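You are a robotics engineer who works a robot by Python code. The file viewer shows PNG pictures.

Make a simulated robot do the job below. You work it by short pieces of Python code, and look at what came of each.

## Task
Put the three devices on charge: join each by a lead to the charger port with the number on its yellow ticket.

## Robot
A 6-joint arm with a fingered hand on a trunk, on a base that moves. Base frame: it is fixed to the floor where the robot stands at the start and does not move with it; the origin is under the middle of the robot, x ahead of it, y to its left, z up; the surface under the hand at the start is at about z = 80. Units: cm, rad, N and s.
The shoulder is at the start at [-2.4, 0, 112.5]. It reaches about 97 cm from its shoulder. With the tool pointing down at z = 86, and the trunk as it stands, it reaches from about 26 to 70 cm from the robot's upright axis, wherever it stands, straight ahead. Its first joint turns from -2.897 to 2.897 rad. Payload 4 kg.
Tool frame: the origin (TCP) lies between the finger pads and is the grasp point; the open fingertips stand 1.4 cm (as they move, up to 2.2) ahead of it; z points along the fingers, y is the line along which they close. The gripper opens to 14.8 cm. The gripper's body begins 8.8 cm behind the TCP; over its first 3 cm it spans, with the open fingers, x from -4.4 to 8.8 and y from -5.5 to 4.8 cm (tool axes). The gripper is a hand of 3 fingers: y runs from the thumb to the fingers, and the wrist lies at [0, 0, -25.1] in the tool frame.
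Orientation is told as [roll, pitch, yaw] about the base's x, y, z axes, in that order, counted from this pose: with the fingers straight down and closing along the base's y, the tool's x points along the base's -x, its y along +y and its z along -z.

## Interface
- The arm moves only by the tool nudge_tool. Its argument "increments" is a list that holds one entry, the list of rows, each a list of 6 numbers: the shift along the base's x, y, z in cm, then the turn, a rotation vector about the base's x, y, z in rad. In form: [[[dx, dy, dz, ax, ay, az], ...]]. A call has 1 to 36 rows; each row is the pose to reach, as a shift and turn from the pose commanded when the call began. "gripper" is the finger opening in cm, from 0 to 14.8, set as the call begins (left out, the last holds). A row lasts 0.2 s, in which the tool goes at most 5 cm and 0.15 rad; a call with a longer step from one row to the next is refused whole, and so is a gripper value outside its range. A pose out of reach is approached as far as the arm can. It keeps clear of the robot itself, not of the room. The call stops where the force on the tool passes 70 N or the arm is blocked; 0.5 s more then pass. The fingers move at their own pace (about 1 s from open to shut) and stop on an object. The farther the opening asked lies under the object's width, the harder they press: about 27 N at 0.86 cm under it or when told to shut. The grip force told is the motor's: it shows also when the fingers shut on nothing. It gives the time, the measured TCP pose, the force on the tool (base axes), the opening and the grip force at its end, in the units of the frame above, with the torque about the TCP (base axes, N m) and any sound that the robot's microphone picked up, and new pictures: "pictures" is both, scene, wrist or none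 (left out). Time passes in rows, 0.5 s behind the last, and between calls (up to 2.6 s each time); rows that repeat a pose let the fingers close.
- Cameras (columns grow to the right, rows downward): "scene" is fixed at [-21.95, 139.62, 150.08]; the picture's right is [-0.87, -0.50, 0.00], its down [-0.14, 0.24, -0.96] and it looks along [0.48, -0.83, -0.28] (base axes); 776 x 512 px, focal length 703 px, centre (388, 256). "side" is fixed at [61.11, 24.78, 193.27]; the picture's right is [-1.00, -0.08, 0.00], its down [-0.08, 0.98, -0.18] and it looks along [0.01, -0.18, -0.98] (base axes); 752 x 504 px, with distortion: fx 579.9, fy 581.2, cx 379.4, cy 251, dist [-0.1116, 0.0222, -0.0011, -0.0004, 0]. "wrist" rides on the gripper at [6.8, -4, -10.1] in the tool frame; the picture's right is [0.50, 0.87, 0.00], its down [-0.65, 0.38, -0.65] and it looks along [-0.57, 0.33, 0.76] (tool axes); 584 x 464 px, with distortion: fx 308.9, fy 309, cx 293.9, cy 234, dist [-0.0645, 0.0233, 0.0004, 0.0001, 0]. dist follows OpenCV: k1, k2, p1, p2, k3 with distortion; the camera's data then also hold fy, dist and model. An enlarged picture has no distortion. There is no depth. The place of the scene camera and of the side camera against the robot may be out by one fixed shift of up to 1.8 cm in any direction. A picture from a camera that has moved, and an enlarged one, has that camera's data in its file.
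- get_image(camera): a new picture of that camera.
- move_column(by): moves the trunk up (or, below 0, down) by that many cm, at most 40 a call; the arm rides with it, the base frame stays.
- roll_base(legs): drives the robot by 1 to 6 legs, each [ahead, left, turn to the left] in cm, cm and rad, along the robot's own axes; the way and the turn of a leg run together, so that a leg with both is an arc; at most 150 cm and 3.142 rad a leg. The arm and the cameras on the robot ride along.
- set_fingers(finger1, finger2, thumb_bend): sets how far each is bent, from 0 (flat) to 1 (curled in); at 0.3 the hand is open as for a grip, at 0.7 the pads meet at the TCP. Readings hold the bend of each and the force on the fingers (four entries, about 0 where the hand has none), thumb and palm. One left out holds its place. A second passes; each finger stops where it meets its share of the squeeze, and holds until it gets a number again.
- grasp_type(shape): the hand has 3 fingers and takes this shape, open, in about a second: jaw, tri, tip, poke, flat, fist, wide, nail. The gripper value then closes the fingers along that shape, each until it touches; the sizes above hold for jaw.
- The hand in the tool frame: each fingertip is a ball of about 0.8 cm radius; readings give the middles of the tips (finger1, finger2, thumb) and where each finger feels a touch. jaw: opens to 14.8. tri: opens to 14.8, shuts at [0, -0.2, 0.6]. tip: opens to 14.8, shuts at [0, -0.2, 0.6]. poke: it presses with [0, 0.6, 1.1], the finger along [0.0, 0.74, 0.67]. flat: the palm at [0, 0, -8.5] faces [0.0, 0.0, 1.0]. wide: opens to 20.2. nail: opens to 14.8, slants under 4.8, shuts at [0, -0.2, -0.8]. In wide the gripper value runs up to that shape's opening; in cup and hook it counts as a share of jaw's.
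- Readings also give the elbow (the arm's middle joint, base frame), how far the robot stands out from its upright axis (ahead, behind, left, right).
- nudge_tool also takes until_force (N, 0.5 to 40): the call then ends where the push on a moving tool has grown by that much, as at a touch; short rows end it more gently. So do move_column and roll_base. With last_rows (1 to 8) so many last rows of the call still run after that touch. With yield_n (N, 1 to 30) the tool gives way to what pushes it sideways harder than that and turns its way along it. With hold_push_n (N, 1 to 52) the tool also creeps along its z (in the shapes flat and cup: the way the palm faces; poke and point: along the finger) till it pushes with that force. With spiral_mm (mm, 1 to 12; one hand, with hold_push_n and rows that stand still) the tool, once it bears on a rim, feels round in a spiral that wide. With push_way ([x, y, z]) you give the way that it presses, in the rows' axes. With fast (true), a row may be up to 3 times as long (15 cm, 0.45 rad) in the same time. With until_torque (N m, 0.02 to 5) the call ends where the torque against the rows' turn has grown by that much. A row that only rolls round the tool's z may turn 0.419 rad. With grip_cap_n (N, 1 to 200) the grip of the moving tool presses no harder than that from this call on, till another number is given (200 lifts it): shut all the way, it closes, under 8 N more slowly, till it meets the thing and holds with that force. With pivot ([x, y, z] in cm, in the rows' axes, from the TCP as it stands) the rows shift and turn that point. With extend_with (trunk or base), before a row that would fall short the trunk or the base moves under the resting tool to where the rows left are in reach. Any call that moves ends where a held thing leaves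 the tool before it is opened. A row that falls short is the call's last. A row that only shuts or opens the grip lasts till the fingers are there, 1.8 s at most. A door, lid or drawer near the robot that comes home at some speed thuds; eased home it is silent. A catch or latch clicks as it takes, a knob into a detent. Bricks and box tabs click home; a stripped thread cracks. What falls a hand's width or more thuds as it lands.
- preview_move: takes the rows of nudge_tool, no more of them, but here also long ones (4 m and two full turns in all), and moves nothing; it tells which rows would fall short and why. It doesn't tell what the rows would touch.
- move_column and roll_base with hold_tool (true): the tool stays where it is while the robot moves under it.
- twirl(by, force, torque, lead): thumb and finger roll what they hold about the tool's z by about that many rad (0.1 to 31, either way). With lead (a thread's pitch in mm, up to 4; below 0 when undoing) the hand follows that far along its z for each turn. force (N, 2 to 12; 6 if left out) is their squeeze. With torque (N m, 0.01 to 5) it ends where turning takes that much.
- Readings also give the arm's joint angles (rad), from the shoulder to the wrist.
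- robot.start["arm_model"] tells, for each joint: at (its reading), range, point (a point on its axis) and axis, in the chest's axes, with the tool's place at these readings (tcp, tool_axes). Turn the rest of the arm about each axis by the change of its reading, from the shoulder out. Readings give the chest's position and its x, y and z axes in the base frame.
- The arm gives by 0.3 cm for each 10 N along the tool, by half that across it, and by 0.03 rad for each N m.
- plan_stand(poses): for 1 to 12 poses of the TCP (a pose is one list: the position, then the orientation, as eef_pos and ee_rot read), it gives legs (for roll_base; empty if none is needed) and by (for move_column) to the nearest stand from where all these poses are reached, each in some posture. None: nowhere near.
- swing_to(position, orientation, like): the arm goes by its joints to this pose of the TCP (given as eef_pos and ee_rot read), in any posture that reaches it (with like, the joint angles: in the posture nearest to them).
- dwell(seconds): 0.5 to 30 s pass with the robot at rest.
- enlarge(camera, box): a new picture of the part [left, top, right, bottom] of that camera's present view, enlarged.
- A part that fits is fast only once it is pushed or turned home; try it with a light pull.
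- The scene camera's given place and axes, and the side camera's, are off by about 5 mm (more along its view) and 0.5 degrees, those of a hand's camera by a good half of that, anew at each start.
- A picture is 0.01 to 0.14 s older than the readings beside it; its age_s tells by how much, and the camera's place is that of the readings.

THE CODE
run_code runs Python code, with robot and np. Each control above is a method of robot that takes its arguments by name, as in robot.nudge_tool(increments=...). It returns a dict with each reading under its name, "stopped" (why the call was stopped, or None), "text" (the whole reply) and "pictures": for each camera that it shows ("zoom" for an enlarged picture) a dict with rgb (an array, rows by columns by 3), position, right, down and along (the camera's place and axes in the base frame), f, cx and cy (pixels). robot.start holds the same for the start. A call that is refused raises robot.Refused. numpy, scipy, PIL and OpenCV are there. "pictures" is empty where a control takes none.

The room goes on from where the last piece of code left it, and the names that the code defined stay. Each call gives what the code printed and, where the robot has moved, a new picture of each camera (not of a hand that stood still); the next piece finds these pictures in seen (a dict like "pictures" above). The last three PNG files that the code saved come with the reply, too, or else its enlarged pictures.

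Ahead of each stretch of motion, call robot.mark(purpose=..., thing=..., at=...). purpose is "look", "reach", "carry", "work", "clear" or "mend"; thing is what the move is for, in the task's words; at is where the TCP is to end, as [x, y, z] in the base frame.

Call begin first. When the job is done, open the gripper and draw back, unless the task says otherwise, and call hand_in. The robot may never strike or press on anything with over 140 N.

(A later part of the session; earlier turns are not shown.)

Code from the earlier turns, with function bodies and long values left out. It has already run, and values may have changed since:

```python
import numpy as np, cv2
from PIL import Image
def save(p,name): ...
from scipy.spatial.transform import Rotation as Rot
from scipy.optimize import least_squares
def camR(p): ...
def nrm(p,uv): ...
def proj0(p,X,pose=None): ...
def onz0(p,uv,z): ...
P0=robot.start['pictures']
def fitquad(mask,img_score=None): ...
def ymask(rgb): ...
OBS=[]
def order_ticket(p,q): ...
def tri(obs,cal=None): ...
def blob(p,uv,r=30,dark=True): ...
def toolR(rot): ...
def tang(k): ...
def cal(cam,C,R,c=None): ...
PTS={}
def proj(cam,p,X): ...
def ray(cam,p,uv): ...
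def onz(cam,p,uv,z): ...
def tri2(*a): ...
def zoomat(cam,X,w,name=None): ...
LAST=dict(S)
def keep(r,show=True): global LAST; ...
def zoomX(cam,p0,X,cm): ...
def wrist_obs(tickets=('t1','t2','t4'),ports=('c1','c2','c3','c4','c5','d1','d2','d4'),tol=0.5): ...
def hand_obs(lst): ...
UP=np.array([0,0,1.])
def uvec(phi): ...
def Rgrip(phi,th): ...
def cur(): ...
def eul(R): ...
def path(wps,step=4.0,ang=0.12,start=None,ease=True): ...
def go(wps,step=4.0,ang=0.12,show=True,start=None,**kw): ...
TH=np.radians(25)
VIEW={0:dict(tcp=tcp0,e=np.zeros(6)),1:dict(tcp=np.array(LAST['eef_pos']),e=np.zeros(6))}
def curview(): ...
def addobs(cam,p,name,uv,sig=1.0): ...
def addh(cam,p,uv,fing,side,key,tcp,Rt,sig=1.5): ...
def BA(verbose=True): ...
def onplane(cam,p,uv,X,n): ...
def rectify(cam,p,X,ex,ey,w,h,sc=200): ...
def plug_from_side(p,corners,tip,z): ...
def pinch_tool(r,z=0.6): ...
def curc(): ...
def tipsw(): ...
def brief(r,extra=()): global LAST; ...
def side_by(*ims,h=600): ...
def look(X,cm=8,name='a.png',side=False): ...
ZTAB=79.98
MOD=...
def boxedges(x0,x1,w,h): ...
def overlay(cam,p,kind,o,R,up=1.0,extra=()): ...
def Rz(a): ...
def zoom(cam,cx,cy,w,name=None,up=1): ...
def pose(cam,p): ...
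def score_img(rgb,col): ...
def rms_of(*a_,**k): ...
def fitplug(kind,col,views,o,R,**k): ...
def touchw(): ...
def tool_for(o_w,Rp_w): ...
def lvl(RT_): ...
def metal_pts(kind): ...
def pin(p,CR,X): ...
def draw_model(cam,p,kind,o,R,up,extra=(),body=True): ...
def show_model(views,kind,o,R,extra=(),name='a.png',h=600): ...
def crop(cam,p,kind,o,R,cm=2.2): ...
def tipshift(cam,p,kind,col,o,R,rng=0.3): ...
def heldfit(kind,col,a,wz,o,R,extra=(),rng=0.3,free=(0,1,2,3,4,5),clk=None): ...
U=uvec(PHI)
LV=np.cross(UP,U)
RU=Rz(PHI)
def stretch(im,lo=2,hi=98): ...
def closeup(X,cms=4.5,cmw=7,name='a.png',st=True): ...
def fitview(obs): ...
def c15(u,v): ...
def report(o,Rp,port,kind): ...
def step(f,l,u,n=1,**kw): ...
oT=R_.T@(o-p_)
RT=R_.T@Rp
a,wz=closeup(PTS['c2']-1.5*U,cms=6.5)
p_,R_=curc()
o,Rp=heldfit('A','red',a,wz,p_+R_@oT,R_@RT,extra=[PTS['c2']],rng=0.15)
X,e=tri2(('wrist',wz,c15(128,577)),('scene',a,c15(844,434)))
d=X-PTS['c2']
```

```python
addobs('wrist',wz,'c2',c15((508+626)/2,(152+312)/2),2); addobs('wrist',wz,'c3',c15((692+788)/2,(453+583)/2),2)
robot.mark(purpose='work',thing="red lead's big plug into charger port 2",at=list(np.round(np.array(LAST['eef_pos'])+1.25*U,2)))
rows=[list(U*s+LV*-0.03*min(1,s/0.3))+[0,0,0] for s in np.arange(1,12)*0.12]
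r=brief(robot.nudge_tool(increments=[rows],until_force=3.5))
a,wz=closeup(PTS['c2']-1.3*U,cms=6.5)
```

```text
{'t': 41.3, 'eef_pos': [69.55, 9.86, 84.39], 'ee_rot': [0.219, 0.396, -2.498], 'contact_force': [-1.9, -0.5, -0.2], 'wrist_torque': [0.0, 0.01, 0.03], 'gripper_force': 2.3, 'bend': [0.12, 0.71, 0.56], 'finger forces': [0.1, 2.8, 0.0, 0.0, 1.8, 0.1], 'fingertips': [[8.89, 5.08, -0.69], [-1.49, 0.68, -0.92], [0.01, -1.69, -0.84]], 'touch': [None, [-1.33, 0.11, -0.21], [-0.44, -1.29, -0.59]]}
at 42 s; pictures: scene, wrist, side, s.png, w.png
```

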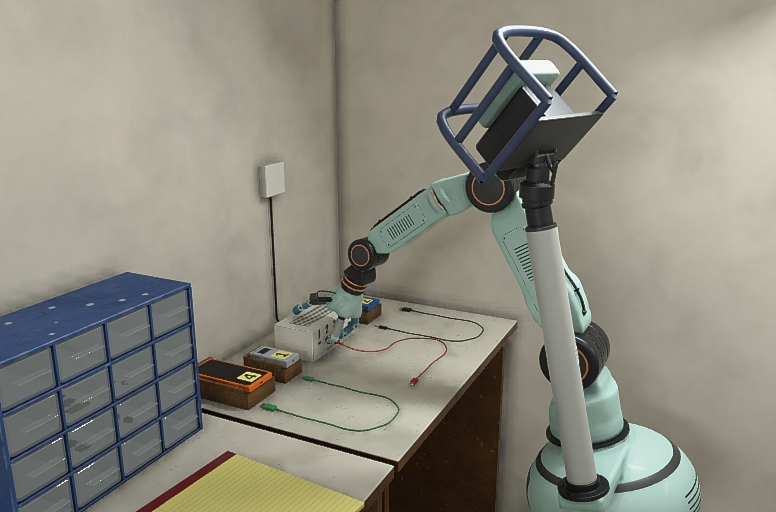

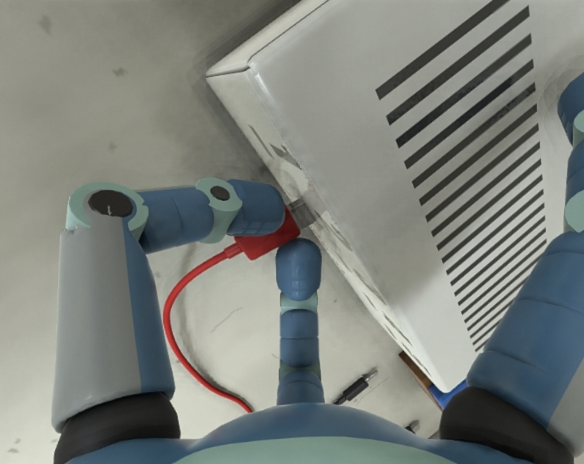

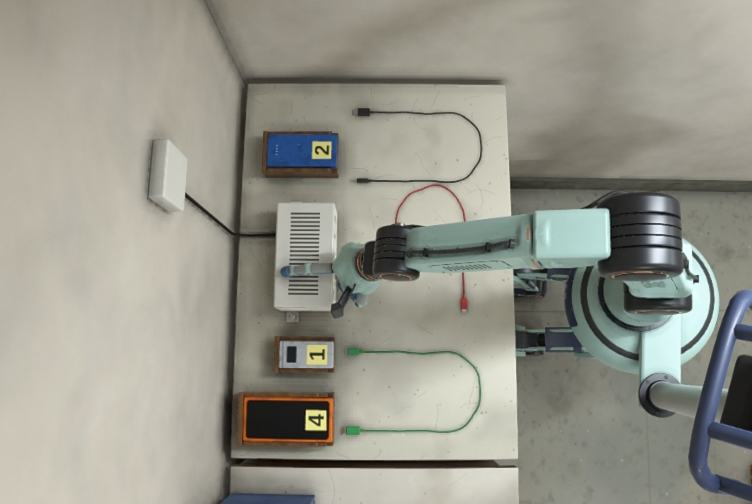

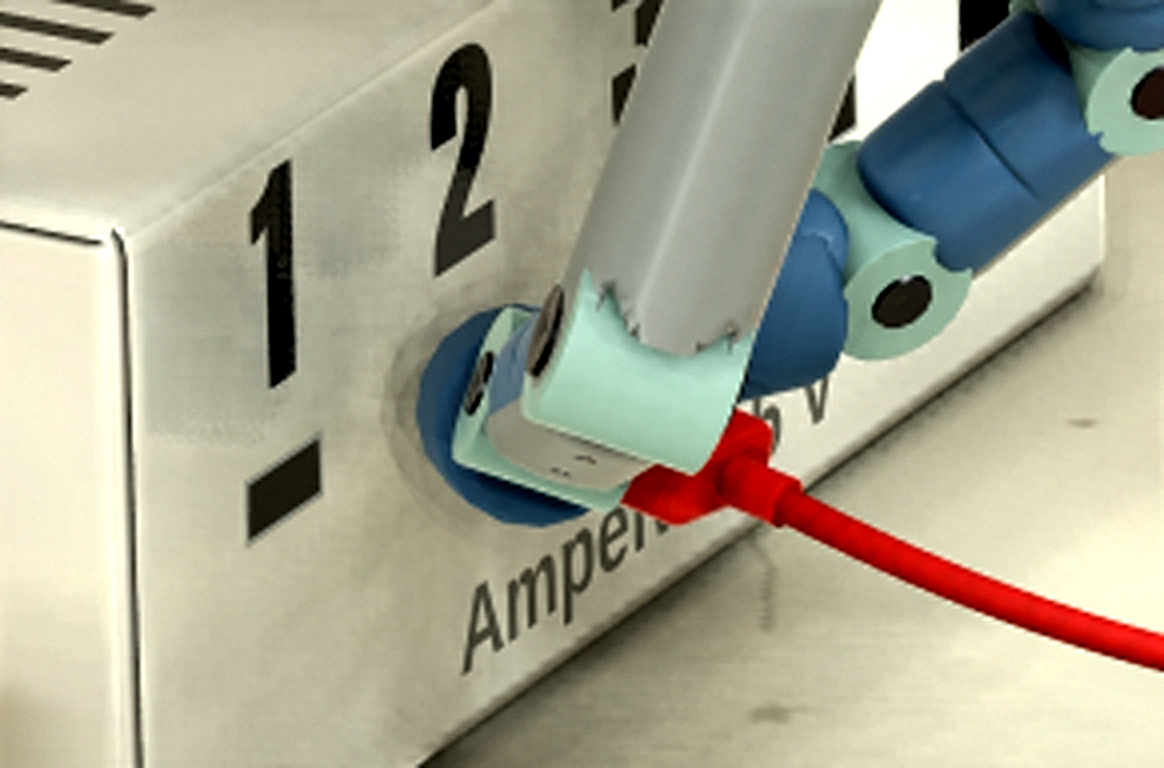

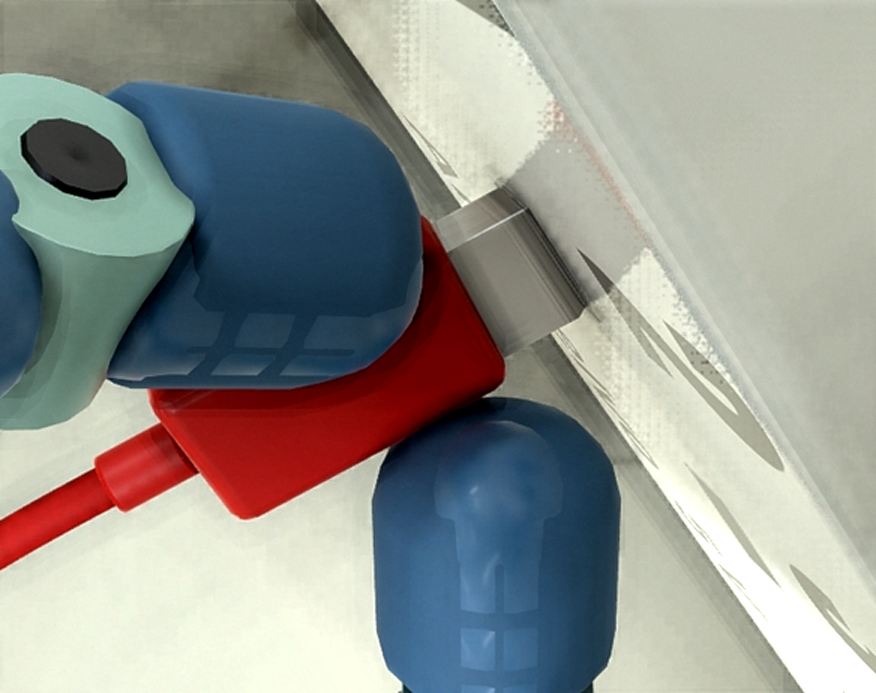

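```python
p_,R_=cur(); k=curview(); VIEW[k]['e']=VIEW[k-1]['e'].copy()
p_,R_=curc()
o1=PTS['c2']-0.8*U-[0,0,0.2]; R1=RU@Rot.from_euler('y',-14,degrees=True).as_matrix()
X,e=tri2(('wrist',wz,c15(107,487)),('scene',a,c15(790,505))); d=X-PTS['c2']; print('relief end',np.round([d@U,d@LV,d[2]],3),e)
o1,R1=fitplug('A','red',[('wrist',wz),('scene',a)],o1,R1,clicks=[('scene',a,[-3.3,0,0],c15(790,505)),('wrist',wz,[-3.3,0,0],c15(107,487))],show=None)
report(o1,R1,'c2','A'); show_model([('scene',a),('wrist',wz)],'A',o1,R1,[PTS['c2'],PTS['c3']])
for t in tipsw()[1:]: print(R1.T@(t+VIEW[k]['e'][:3]-o1))
for t in touchw()[1:]: print('touch',R1.T@(t+VIEW[k]['e'][:3]-o1))
```

```text
relief end [-4.016  0.505 -0.58 ] [array([ 0.1, -2.2]), array([ 1.6, -0.9])]
plug o [69.205  9.707 84.034] roll,pitch(+ = nose down),yaw [ 6.1 -7.8 -3.4] rms [(47, 0.01), (32, 0.028)]
tip rel. port (ahead,left,up) [ 0.129 -0.051 -0.016] angles rel [ 6.1 -7.8 -7.7]
[-0.516 -1.291  1.001]
[-0.764  1.494  0.767]
touch [-0.522 -0.765  0.245]
touch [-0.792  0.896  0.509]
at 42 s; pictures: a.png
```

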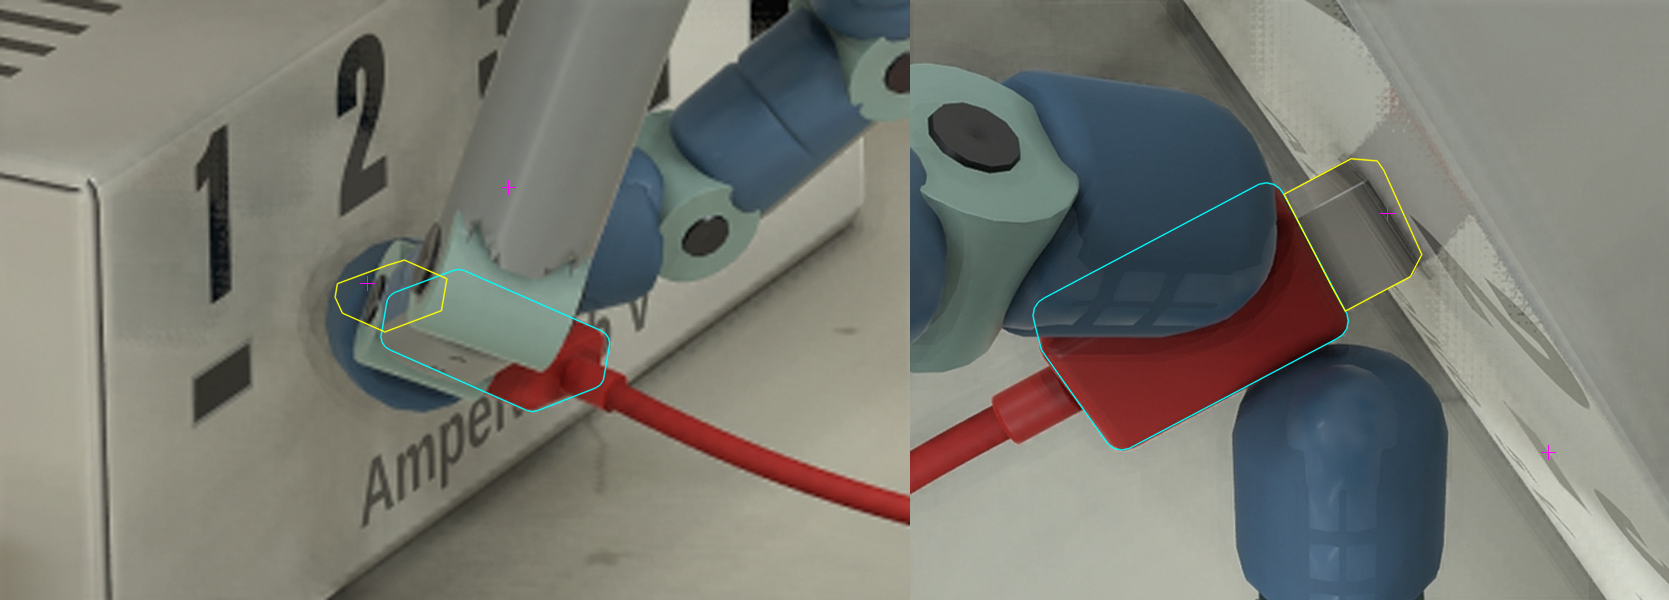

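```python
robot.mark(purpose='mend',thing="red lead's big plug",at=[59.3,9.1,80.7])
p_,R_=cur()
r=go([(p_-5*U-[0,0,0.15],R_),(p_-9.9*U-[0,0,0.5],R_),(p_-10.5*U-[0,0,2.7],R_)],step=1.6,show=False); brief(r)
if not r['stopped']:
    r=brief(robot.nudge_tool(increments=[[[0,0,-0.15*i,0,0,0] for i in range(1,11)]],until_force=2.5))
print(tipsw())
a,wz=look(np.array(LAST['eef_pos'])-1.0*U,cm=8)
```

```text
{'t': 43.8, 'eef_pos': [59.3, 8.99, 81.51], 'ee_rot': [0.209, 0.391, -2.502], 'contact_force': [-0.6, 1.3, 0.3], 'wrist_torque': [-0.03, 0.0, 0.01], 'gripper_force': 2.0, 'bend': [0.12, 0.71, 0.56], 'finger forces': [0.0, 2.1, 0.0, 0.1, 2.1, 0.0], 'fingertips': [[8.89, 5.08, -0.69], [-1.4, 0.64, -0.91], [0.01, -1.69, -0.84]], 'touch': [None, [-1.18, 0.05, -0.17], [-0.42, -1.27, -0.42]]}
{'t': 45.9, 'eef_pos': [59.13, 8.98, 80.79], 'ee_rot': [0.209, 0.389, -2.504], 'contact_force': [-0.3, 0.5, 0.7], 'wrist_torque': [0.02, 0.0, -0.02], 'gripper_force': 3.0, 'bend': [0.12, 0.71, 0.56], 'finger forces': [0.0, 2.3, 0.1, 0.0, 2.8, 0.0], 'fingertips': [[8.89, 5.08, -0.69], [-1.4, 0.77, -0.92], [0.01, -1.69, -0.84]], 'touch': [None, [-1.17, 0.08, -0.15], [-0.44, -1.28, -0.41]], 'stopped': "stopped in row 8: the force on the tool changed by as much as was asked; the commanded pose now lies on the row's line, as far along as the tool got"}
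[[68.086  9.608 85.761]
 [58.101  7.518 81.24 ]
 [57.906 10.348 81.23 ]]
at 46 s; pictures: scene, wrist, side, a.png
```

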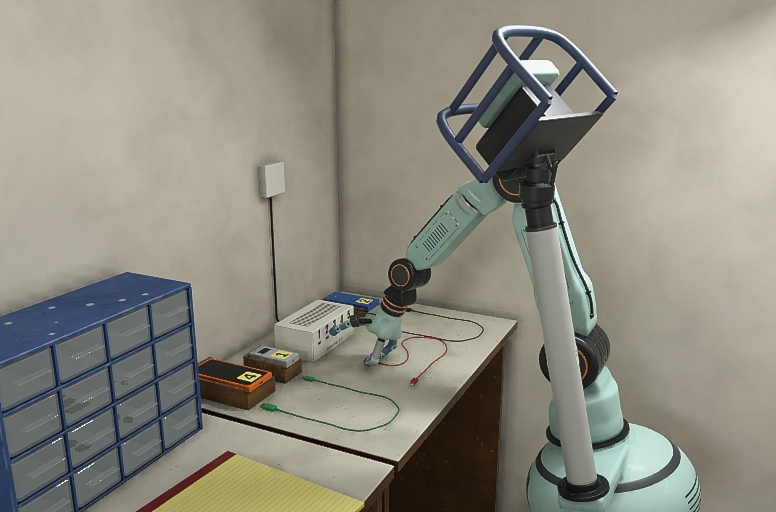

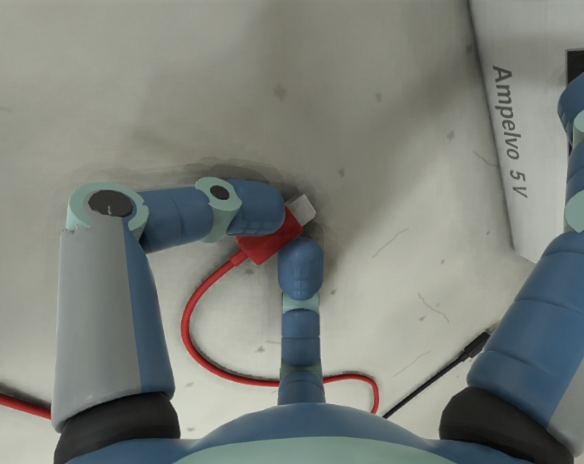

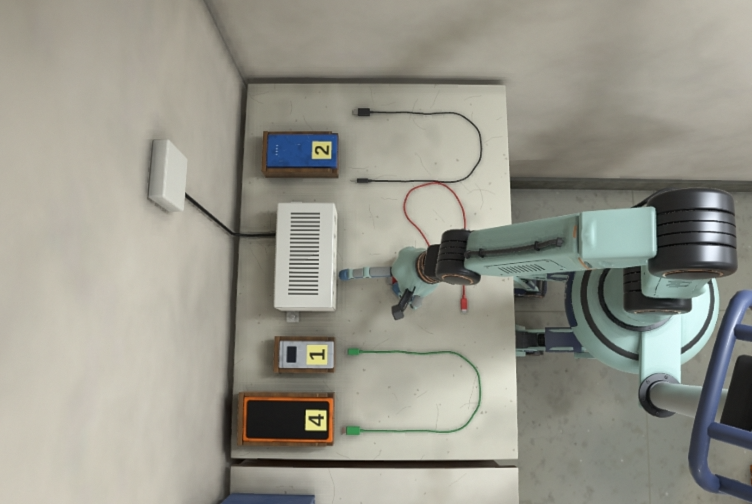

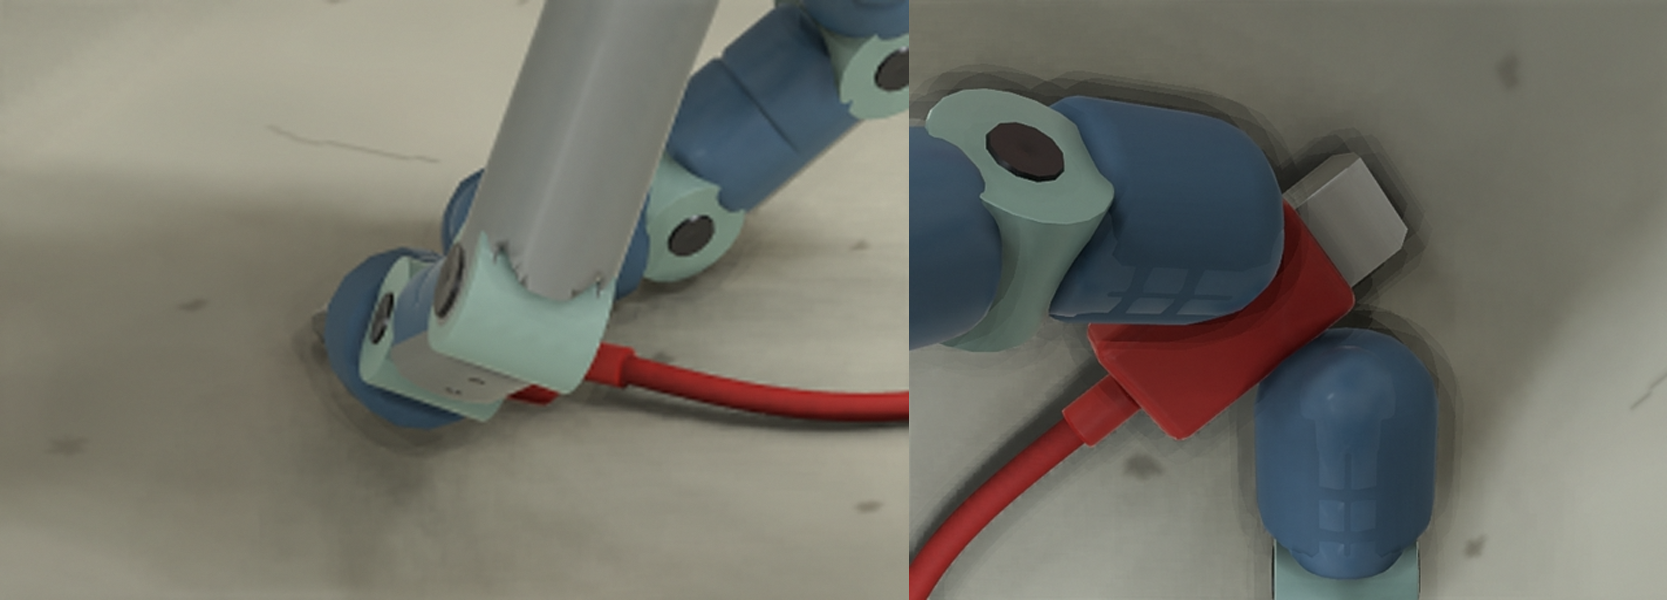

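```python
r=brief(robot.nudge_tool(increments=[[[0,0,z,0,0,0] for z in (0,0,0.0,0.3,0.9,1.6,2.2,2.5)]],gripper=2.6,grip_cap_n=14),('gripper_width','shape'))
p_,R_=cur()
n_s=zoomX('scene',P0['scene'],p_+[0,0,3.5],17); n_w=dict(robot.get_image(camera='wrist')['pictures']['wrist']); n_pose=(p_,R_)
print(robot.preview_move(increments=[[[0,0,0,0,0,0]]])['text'])
save(n_s,'a.png'); Image.fromarray(cv2.resize(n_w['rgb'],None,fx=2,fy=2,interpolation=cv2.INTER_CUBIC)).save('b.png')
```

```text
{'t': 48.0, 'eef_pos': [59.2, 8.89, 83.31], 'ee_rot': [0.216, 0.392, -2.501], 'contact_force': [0.3, 0.1, -0.6], 'wrist_torque': [0.03, 0.01, 0.03], 'gripper_force': 0.1, 'bend': [0.7, 0.72, 0.52], 'finger forces': [0.0, 0.1, 0.0, 0.1, 0.1, 0.0], 'fingertips': [[1.67, 0.99, -0.96], [-1.41, 0.74, -1.02], [0.03, -2.73, -0.88]], 'gripper_width': 3.11, 'shape': 'nail'}
every row is in reach
fingertips at the last pose, as now bent (base frame): [[60.6, 9.0, 84.9], [58.1, 7.1, 83.6], [57.7, 10.7, 83.6]]
at 48 s; pictures: scene, wrist, side, a.png, b.png
```

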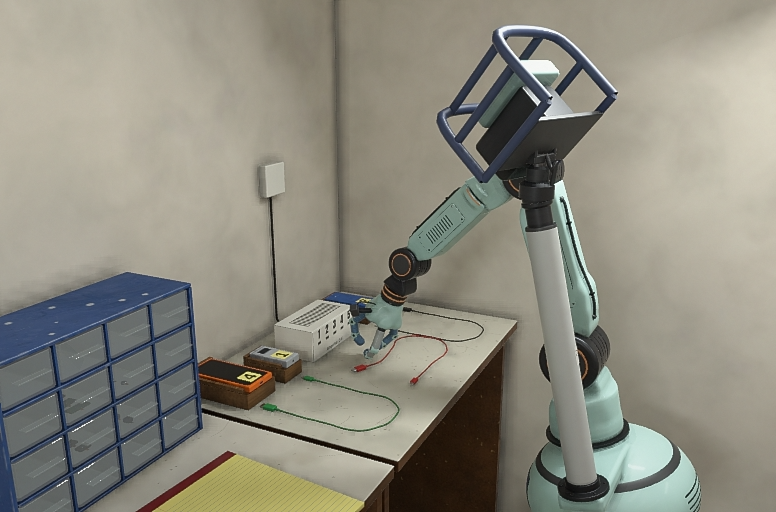

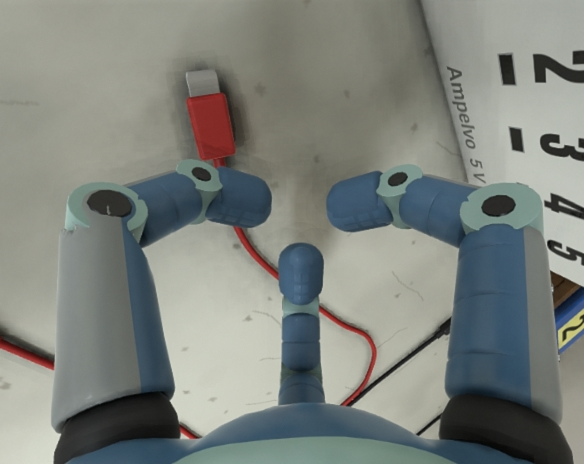

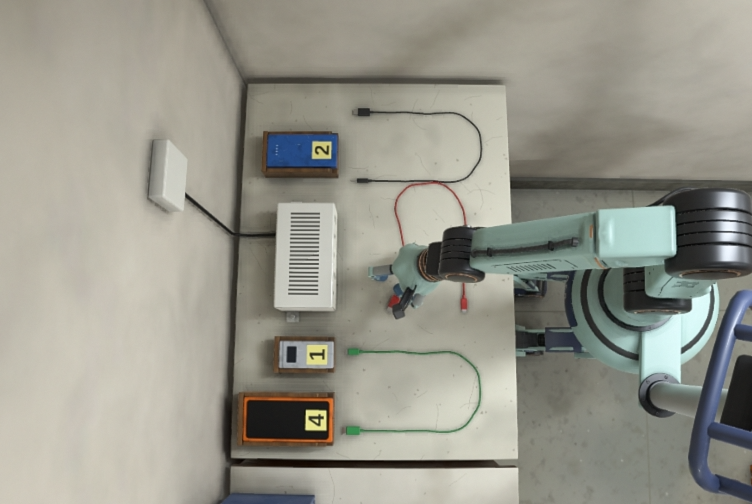

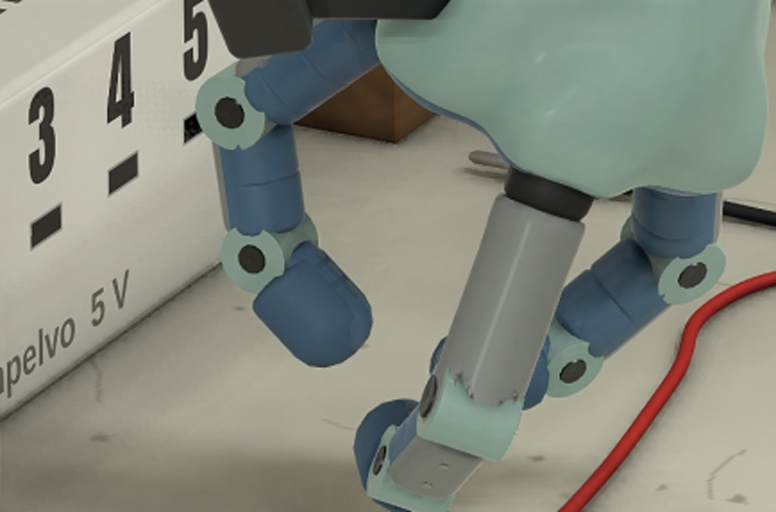

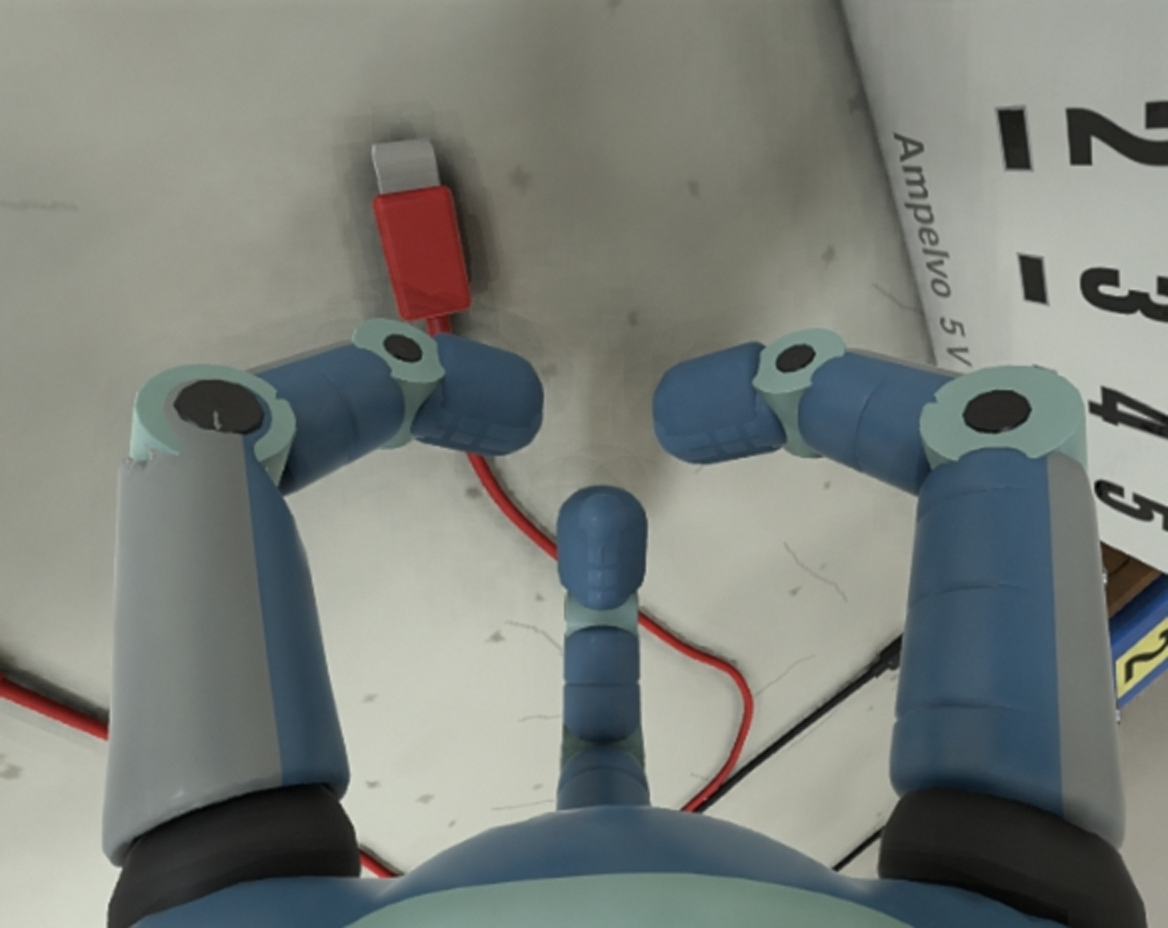

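```python
robot.mark(purpose='look',thing='fingers for the red plug',at=list(LAST['eef_pos']))
r=brief(robot.set_fingers(finger1=1.0,finger2=1.0,thumb_bend=1.0),('gripper_width','shape'))
```

```text
{'t': 49.6, 'eef_pos': [59.2, 8.9, 83.31], 'ee_rot': [0.216, 0.392, -2.501], 'contact_force': [0.3, -0.7, -0.2], 'mean force': [0.19, -0.2, -0.35], 'wrist_torque': [-0.01, -0.01, 0.01], 'gripper_force': 0.0, 'bend': [0.75, 0.75, 0.88], 'finger forces': [0.0, 0.0, 0.1, 0.0, 0.1, 0.0], 'fingertips': [[0.79, 0.66, -1.3], [-0.84, 0.63, -1.23], [0.09, -0.23, -1.32]], 'gripper_width': 0.02, 'shape': 'fingers'}
at 50 s; pictures: scene, wrist, side
```

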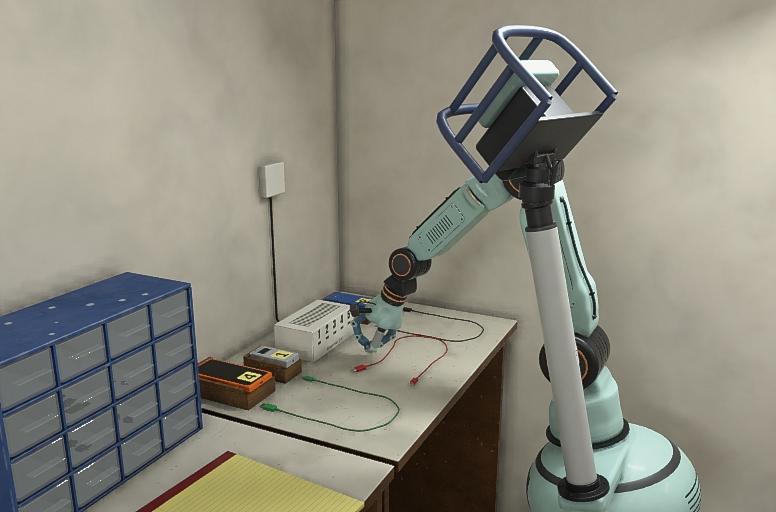

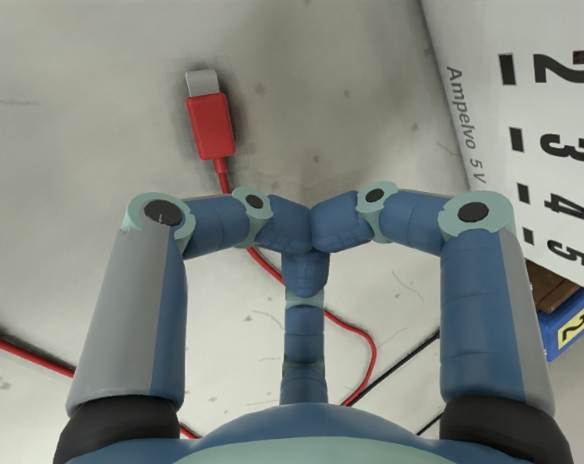

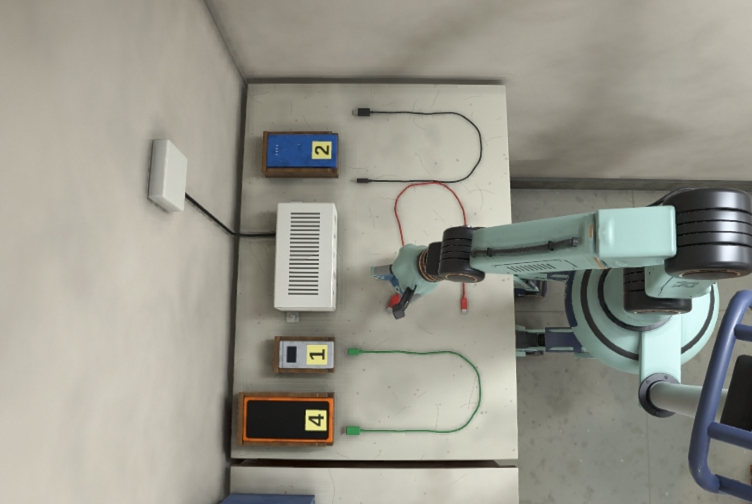

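```python
q=robot.preview_move(increments=[[[0,0,0,0,0,0]]]); p_,R_=cur()
print((np.array(q['fingertips at the last pose, as now bent (base frame)'])-p_)@R_)
f_s=zoomX('scene',P0['scene'],p_+[0,0,3.5],17); f_w=dict(robot.get_image(camera='wrist')['pictures']['wrist']); f_pose=(p_,R_)
save(f_s,'a.png'); Image.fromarray(cv2.resize(f_w['rgb'],None,fx=2,fy=2,interpolation=cv2.INTER_CUBIC)).save('b.png')
```

```text
[[ 0.793  0.689 -1.275]
 [-0.767  0.614 -1.287]
 [ 0.008 -0.313 -1.273]]
at 50 s; pictures: scene, wrist, side, a.png, b.png
```

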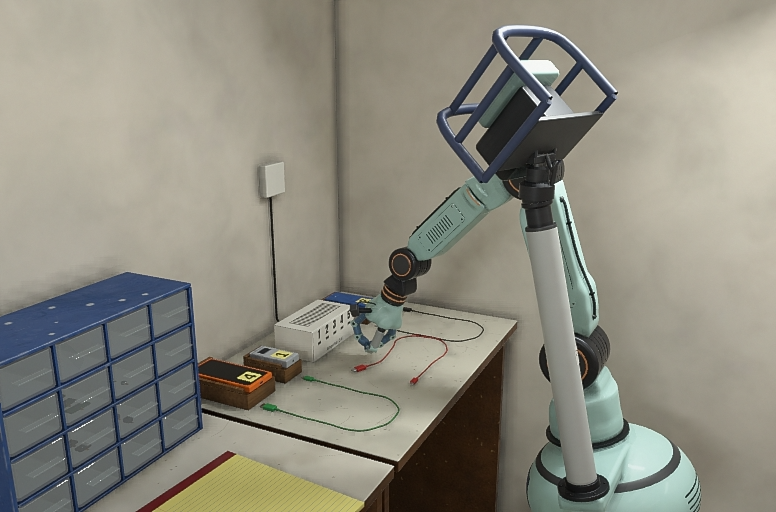

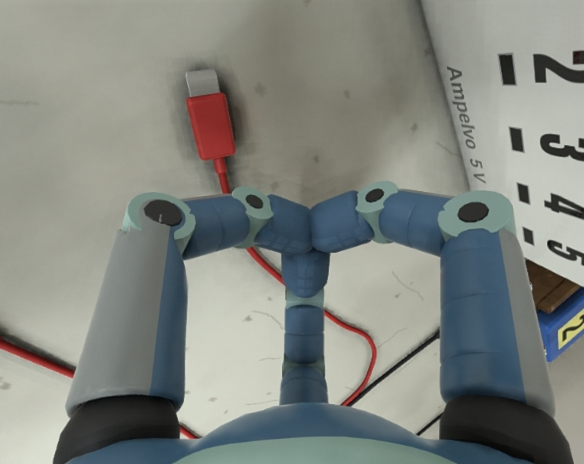

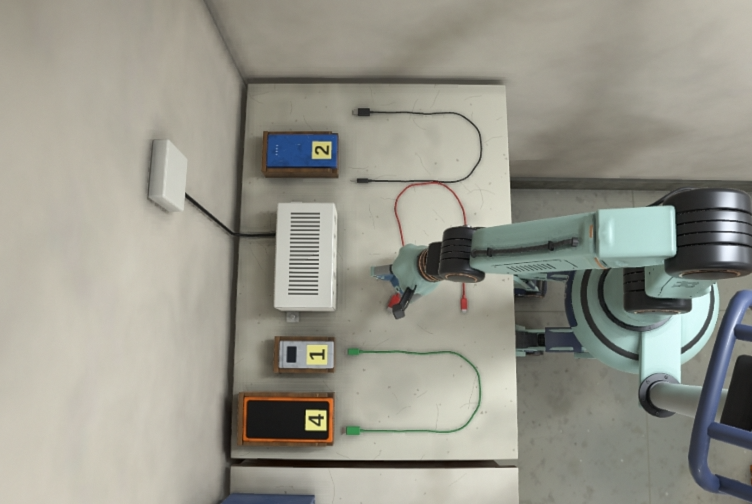

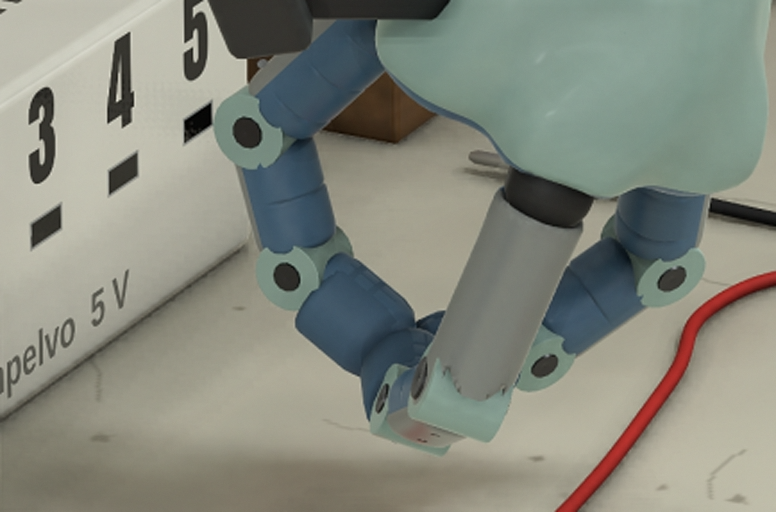

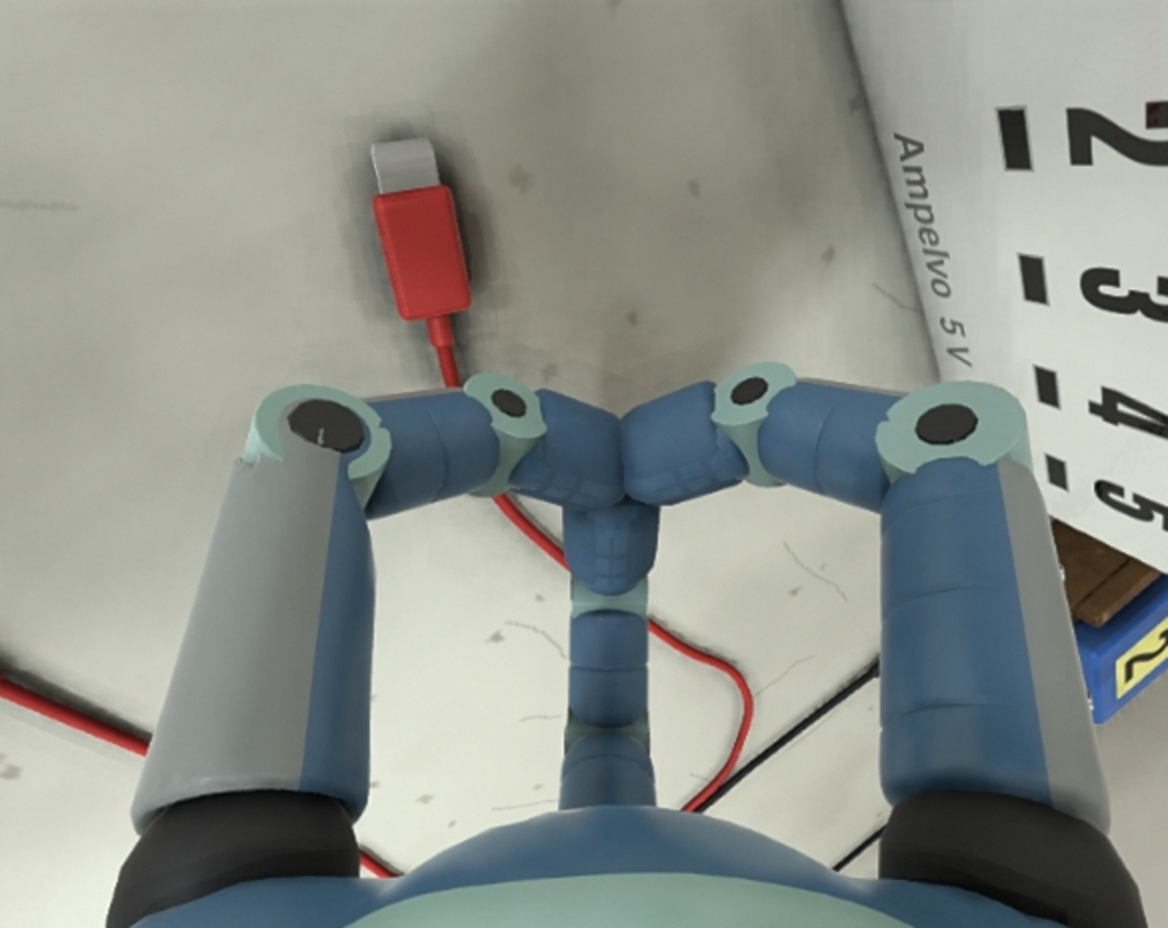

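```python
wrist_obs(tickets=(),ports=('c2','c3','c4','c5'),tol=0.7)
k=curview()
fitview([(dict(position=o_['C'],right=o_['R'][:,0],down=o_['R'][:,1],along=o_['R'][:,2],f=o_['f'],cx=0,cy=0,tcp=VIEW[k]['tcp']),PTS[o_['name']],o_['n']*o_['f']) for o_ in OBS if o_.get('view')==k])
w0=dict(robot.get_image(camera='wrist')['pictures']['wrist']); w0['tcp']=np.array(LAST['eef_pos'])
A_,B_=onz('wrist',w0,[(207,95),(217,158)],ZTAB+0.7); ph=np.arctan2(*(A_-B_)[1::-1]); o=np.r_[A_[:2],ZTAB+0.4]
a,wz=look(o-0.8*uvec(ph),cm=6)
o,Rp=fitplug('A','red',[('scene',a),('wrist',wz)],o,Rz(ph),free=(0,1,2,5),show=None); show_model([('scene',a),('wrist',wz)],'A',o,Rp)
ph=np.arctan2(Rp[1,0],Rp[0,0])
def grip_pose(o,ph,back,th,r=1.85,h=0.92):
    R=Rgrip(ph,th); t=o-back*uvec(ph); t[2]=ZTAB+h
    return t-R@pinch_tool(r,-0.82),R
pg,Rg=grip_pose(o,ph,1.85,TH); print(pg)
robot.mark(purpose='mend',thing="red lead's big plug",at=list(np.round(pg,2)))
r=go([(pg+[0,0,1.8],Rg)],step=1.5,ang=0.12,start=curc(),show=False,gripper=2.8); brief(r)
r=brief(robot.set_fingers(finger1=0.0))
```

```text
[('c2', array([-0.04,  0.17]), np.float64(1.11)), ('c3', array([-0.04,  0.18]), np.float64(1.08)), ('c4', array([-0.05,  0.17]), np.float64(1.07)), ('c5', array([-0.06,  0.16]), np.float64(1.05))]
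view e [ 0.102  0.107 -0.033 -0.001  0.     0.001] res [-0.001  0.006 -0.002 -0.009  0.001 -0.001  0.003  0.002]
plug o [58.651 14.667 80.444] roll,pitch(+ = nose down),yaw [ 0.   0.  68.2] rms [(108, 0.008), (188, 0.011)]
[58.404 14.049 80.548]
{'t': 52.5, 'eef_pos': [58.36, 13.89, 82.25], 'ee_rot': [0.225, 0.374, -1.385], 'contact_force': [0.2, -1.4, 0.2], 'wrist_torque': [0.0, 0.0, -0.01], 'gripper_force': 0.1, 'bend': [0.68, 0.68, 0.55], 'finger forces': [0.1, 0.1, 0.0, 0.0, 0.1, 0.0], 'fingertips': [[1.88, 1.17, -0.77], [-1.88, 1.12, -0.79], [0.0, -2.13, -0.81]]}
{'t': 53.8, 'eef_pos': [58.29, 14.01, 82.19], 'ee_rot': [0.227, 0.374, -1.385], 'contact_force': [1.0, -0.2, -0.9], 'mean force': [0.03, 0.1, 0.09], 'wrist_torque': [0.0, -0.04, 0.02], 'gripper_force': 0.1, 'bend': [0.48, 0.68, 0.56], 'finger forces': [0.1, 0.0, 0.0, 0.0, 0.1, 0.0], 'fingertips': [[4.36, 2.48, 0.09], [-1.88, 1.12, -0.79], [0.0, -2.13, -0.81]]}
at 54 s; pictures: scene, wrist, side, a.png
```

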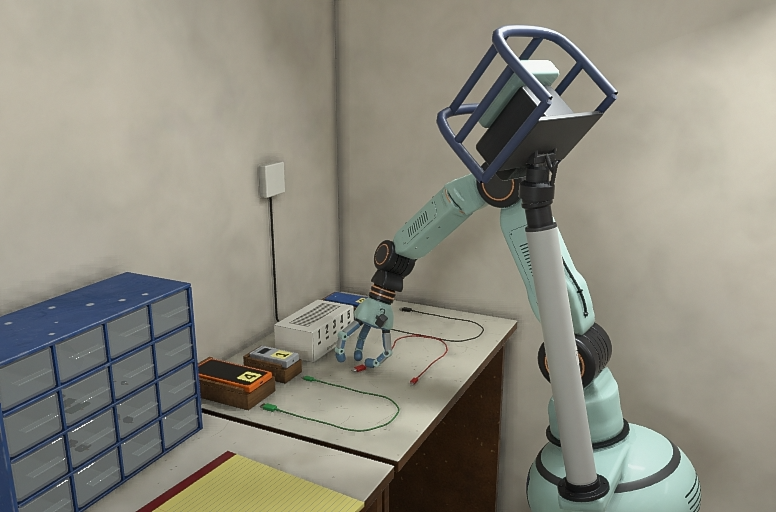

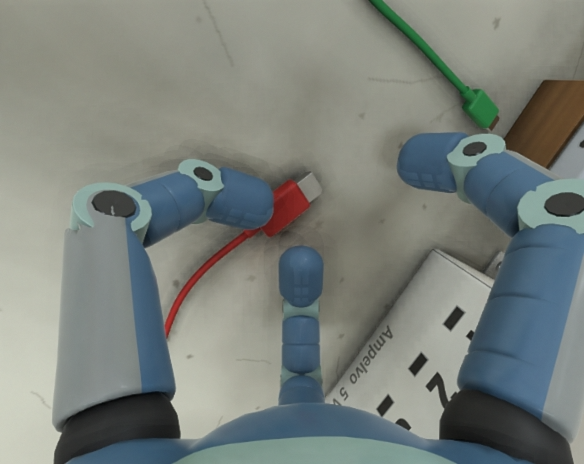

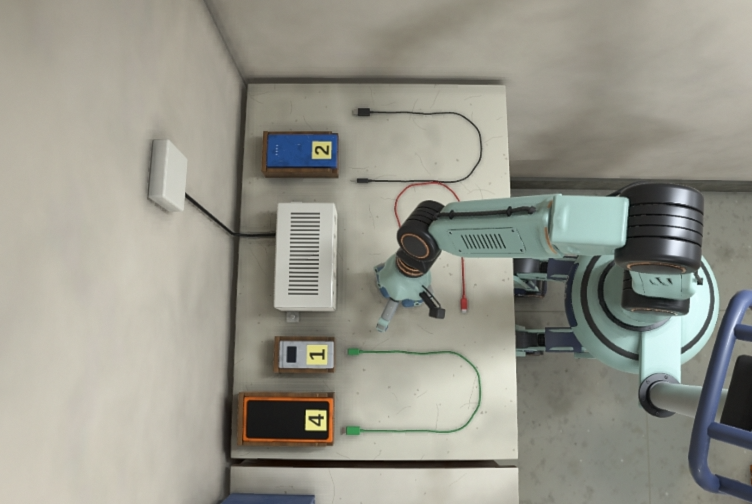

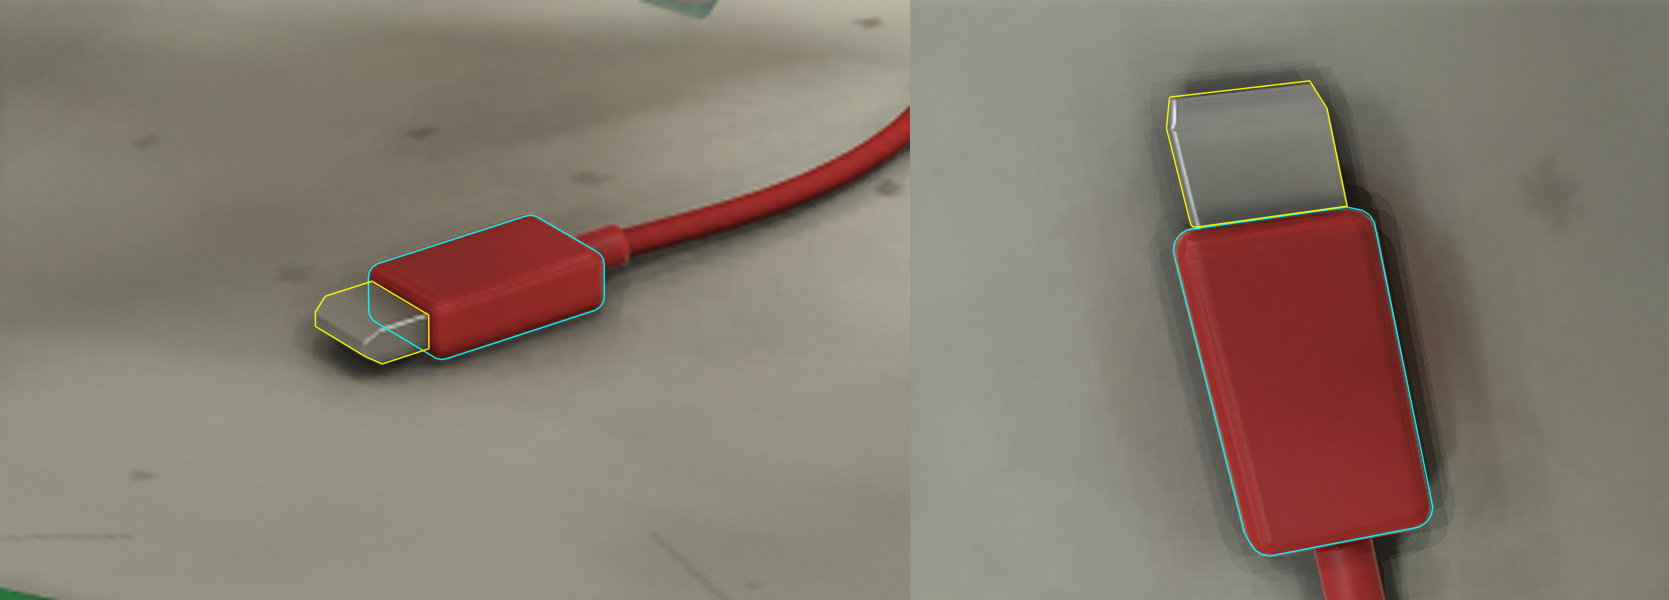

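```python
def refit_view():
    k=curview()
    oo=[o_ for o_ in OBS if o_.get('view')==k and o_['name'] in PTS]
    if not oo: print('no points in this view'); return
    fitview([(dict(position=o_['C'],right=o_['R'][:,0],down=o_['R'][:,1],along=o_['R'][:,2],f=o_['f'],cx=0,cy=0,tcp=VIEW[k]['tcp']),PTS[o_['name']],o_['n']*o_['f']) for o_ in oo])
wrist_obs(tickets=(),ports=('c1','c2','c3'),tol=0.7); refit_view()
def relplug(o,Rp):
    p,R=curc(); return (p+np.array(LAST['fingertips'])@R.T-o)@Rp
print(relplug(o,Rp))
d=pg-curc()[0]; print(d)
rows=[[d[0]*min(1,i/3),d[1]*min(1,i/3),-0.16*i,0,0,0] for i in range(1,15)]
r=brief(robot.nudge_tool(increments=[rows],until_force=3)); print(tipsw(),touchw())
```

```text
[('c1', array([-0.  , -0.03]), np.float64(1.15)), ('c2', array([-0.01, -0.04]), np.float64(1.14)), ('c3', array([-0.01, -0.06]), np.float64(1.12))]
view e [-0.006 -0.028  0.029 -0.001 -0.     0.   ] res [-0.005 -0.003  0.002 -0.001  0.003  0.005]
[[ 3.816  0.121  3.802]
 [-2.072 -1.824  2.04 ]
 [-2.08   1.93   2.063]]
[ 0.12   0.067 -1.671]
{'t': 57.1, 'eef_pos': [58.45, 14.08, 80.63], 'ee_rot': [0.227, 0.374, -1.385], 'contact_force': [0.9, 0.0, 0.9], 'wrist_torque': [0.05, 0.0, -0.04], 'gripper_force': 0.3, 'bend': [0.18, 0.68, 0.52], 'finger forces': [0.0, 0.4, 0.0, 0.0, 0.8, 0.0], 'fingertips': [[8.28, 4.79, -0.46], [-1.76, 1.16, -0.94], [-0.06, -2.1, -0.78]], 'touch': [None, [-2.42, 0.8, -0.03], [-0.51, -1.76, -0.02]], 'stopped': "stopped in row 14: the force on the tool changed by as much as was asked; the commanded pose now lies on the row's line, as far along as the tool got"}
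[[61.614 21.95  85.076]
 [59.735 12.217 81.083]
 [56.296 13.512 80.876]] [None, array([59.64, 11.93, 79.94]), array([56.82, 13.43, 80.09])]
at 57 s; pictures: scene, wrist, side, 249_zoom.png, 250_zoom.png, 251_zoom.png
```

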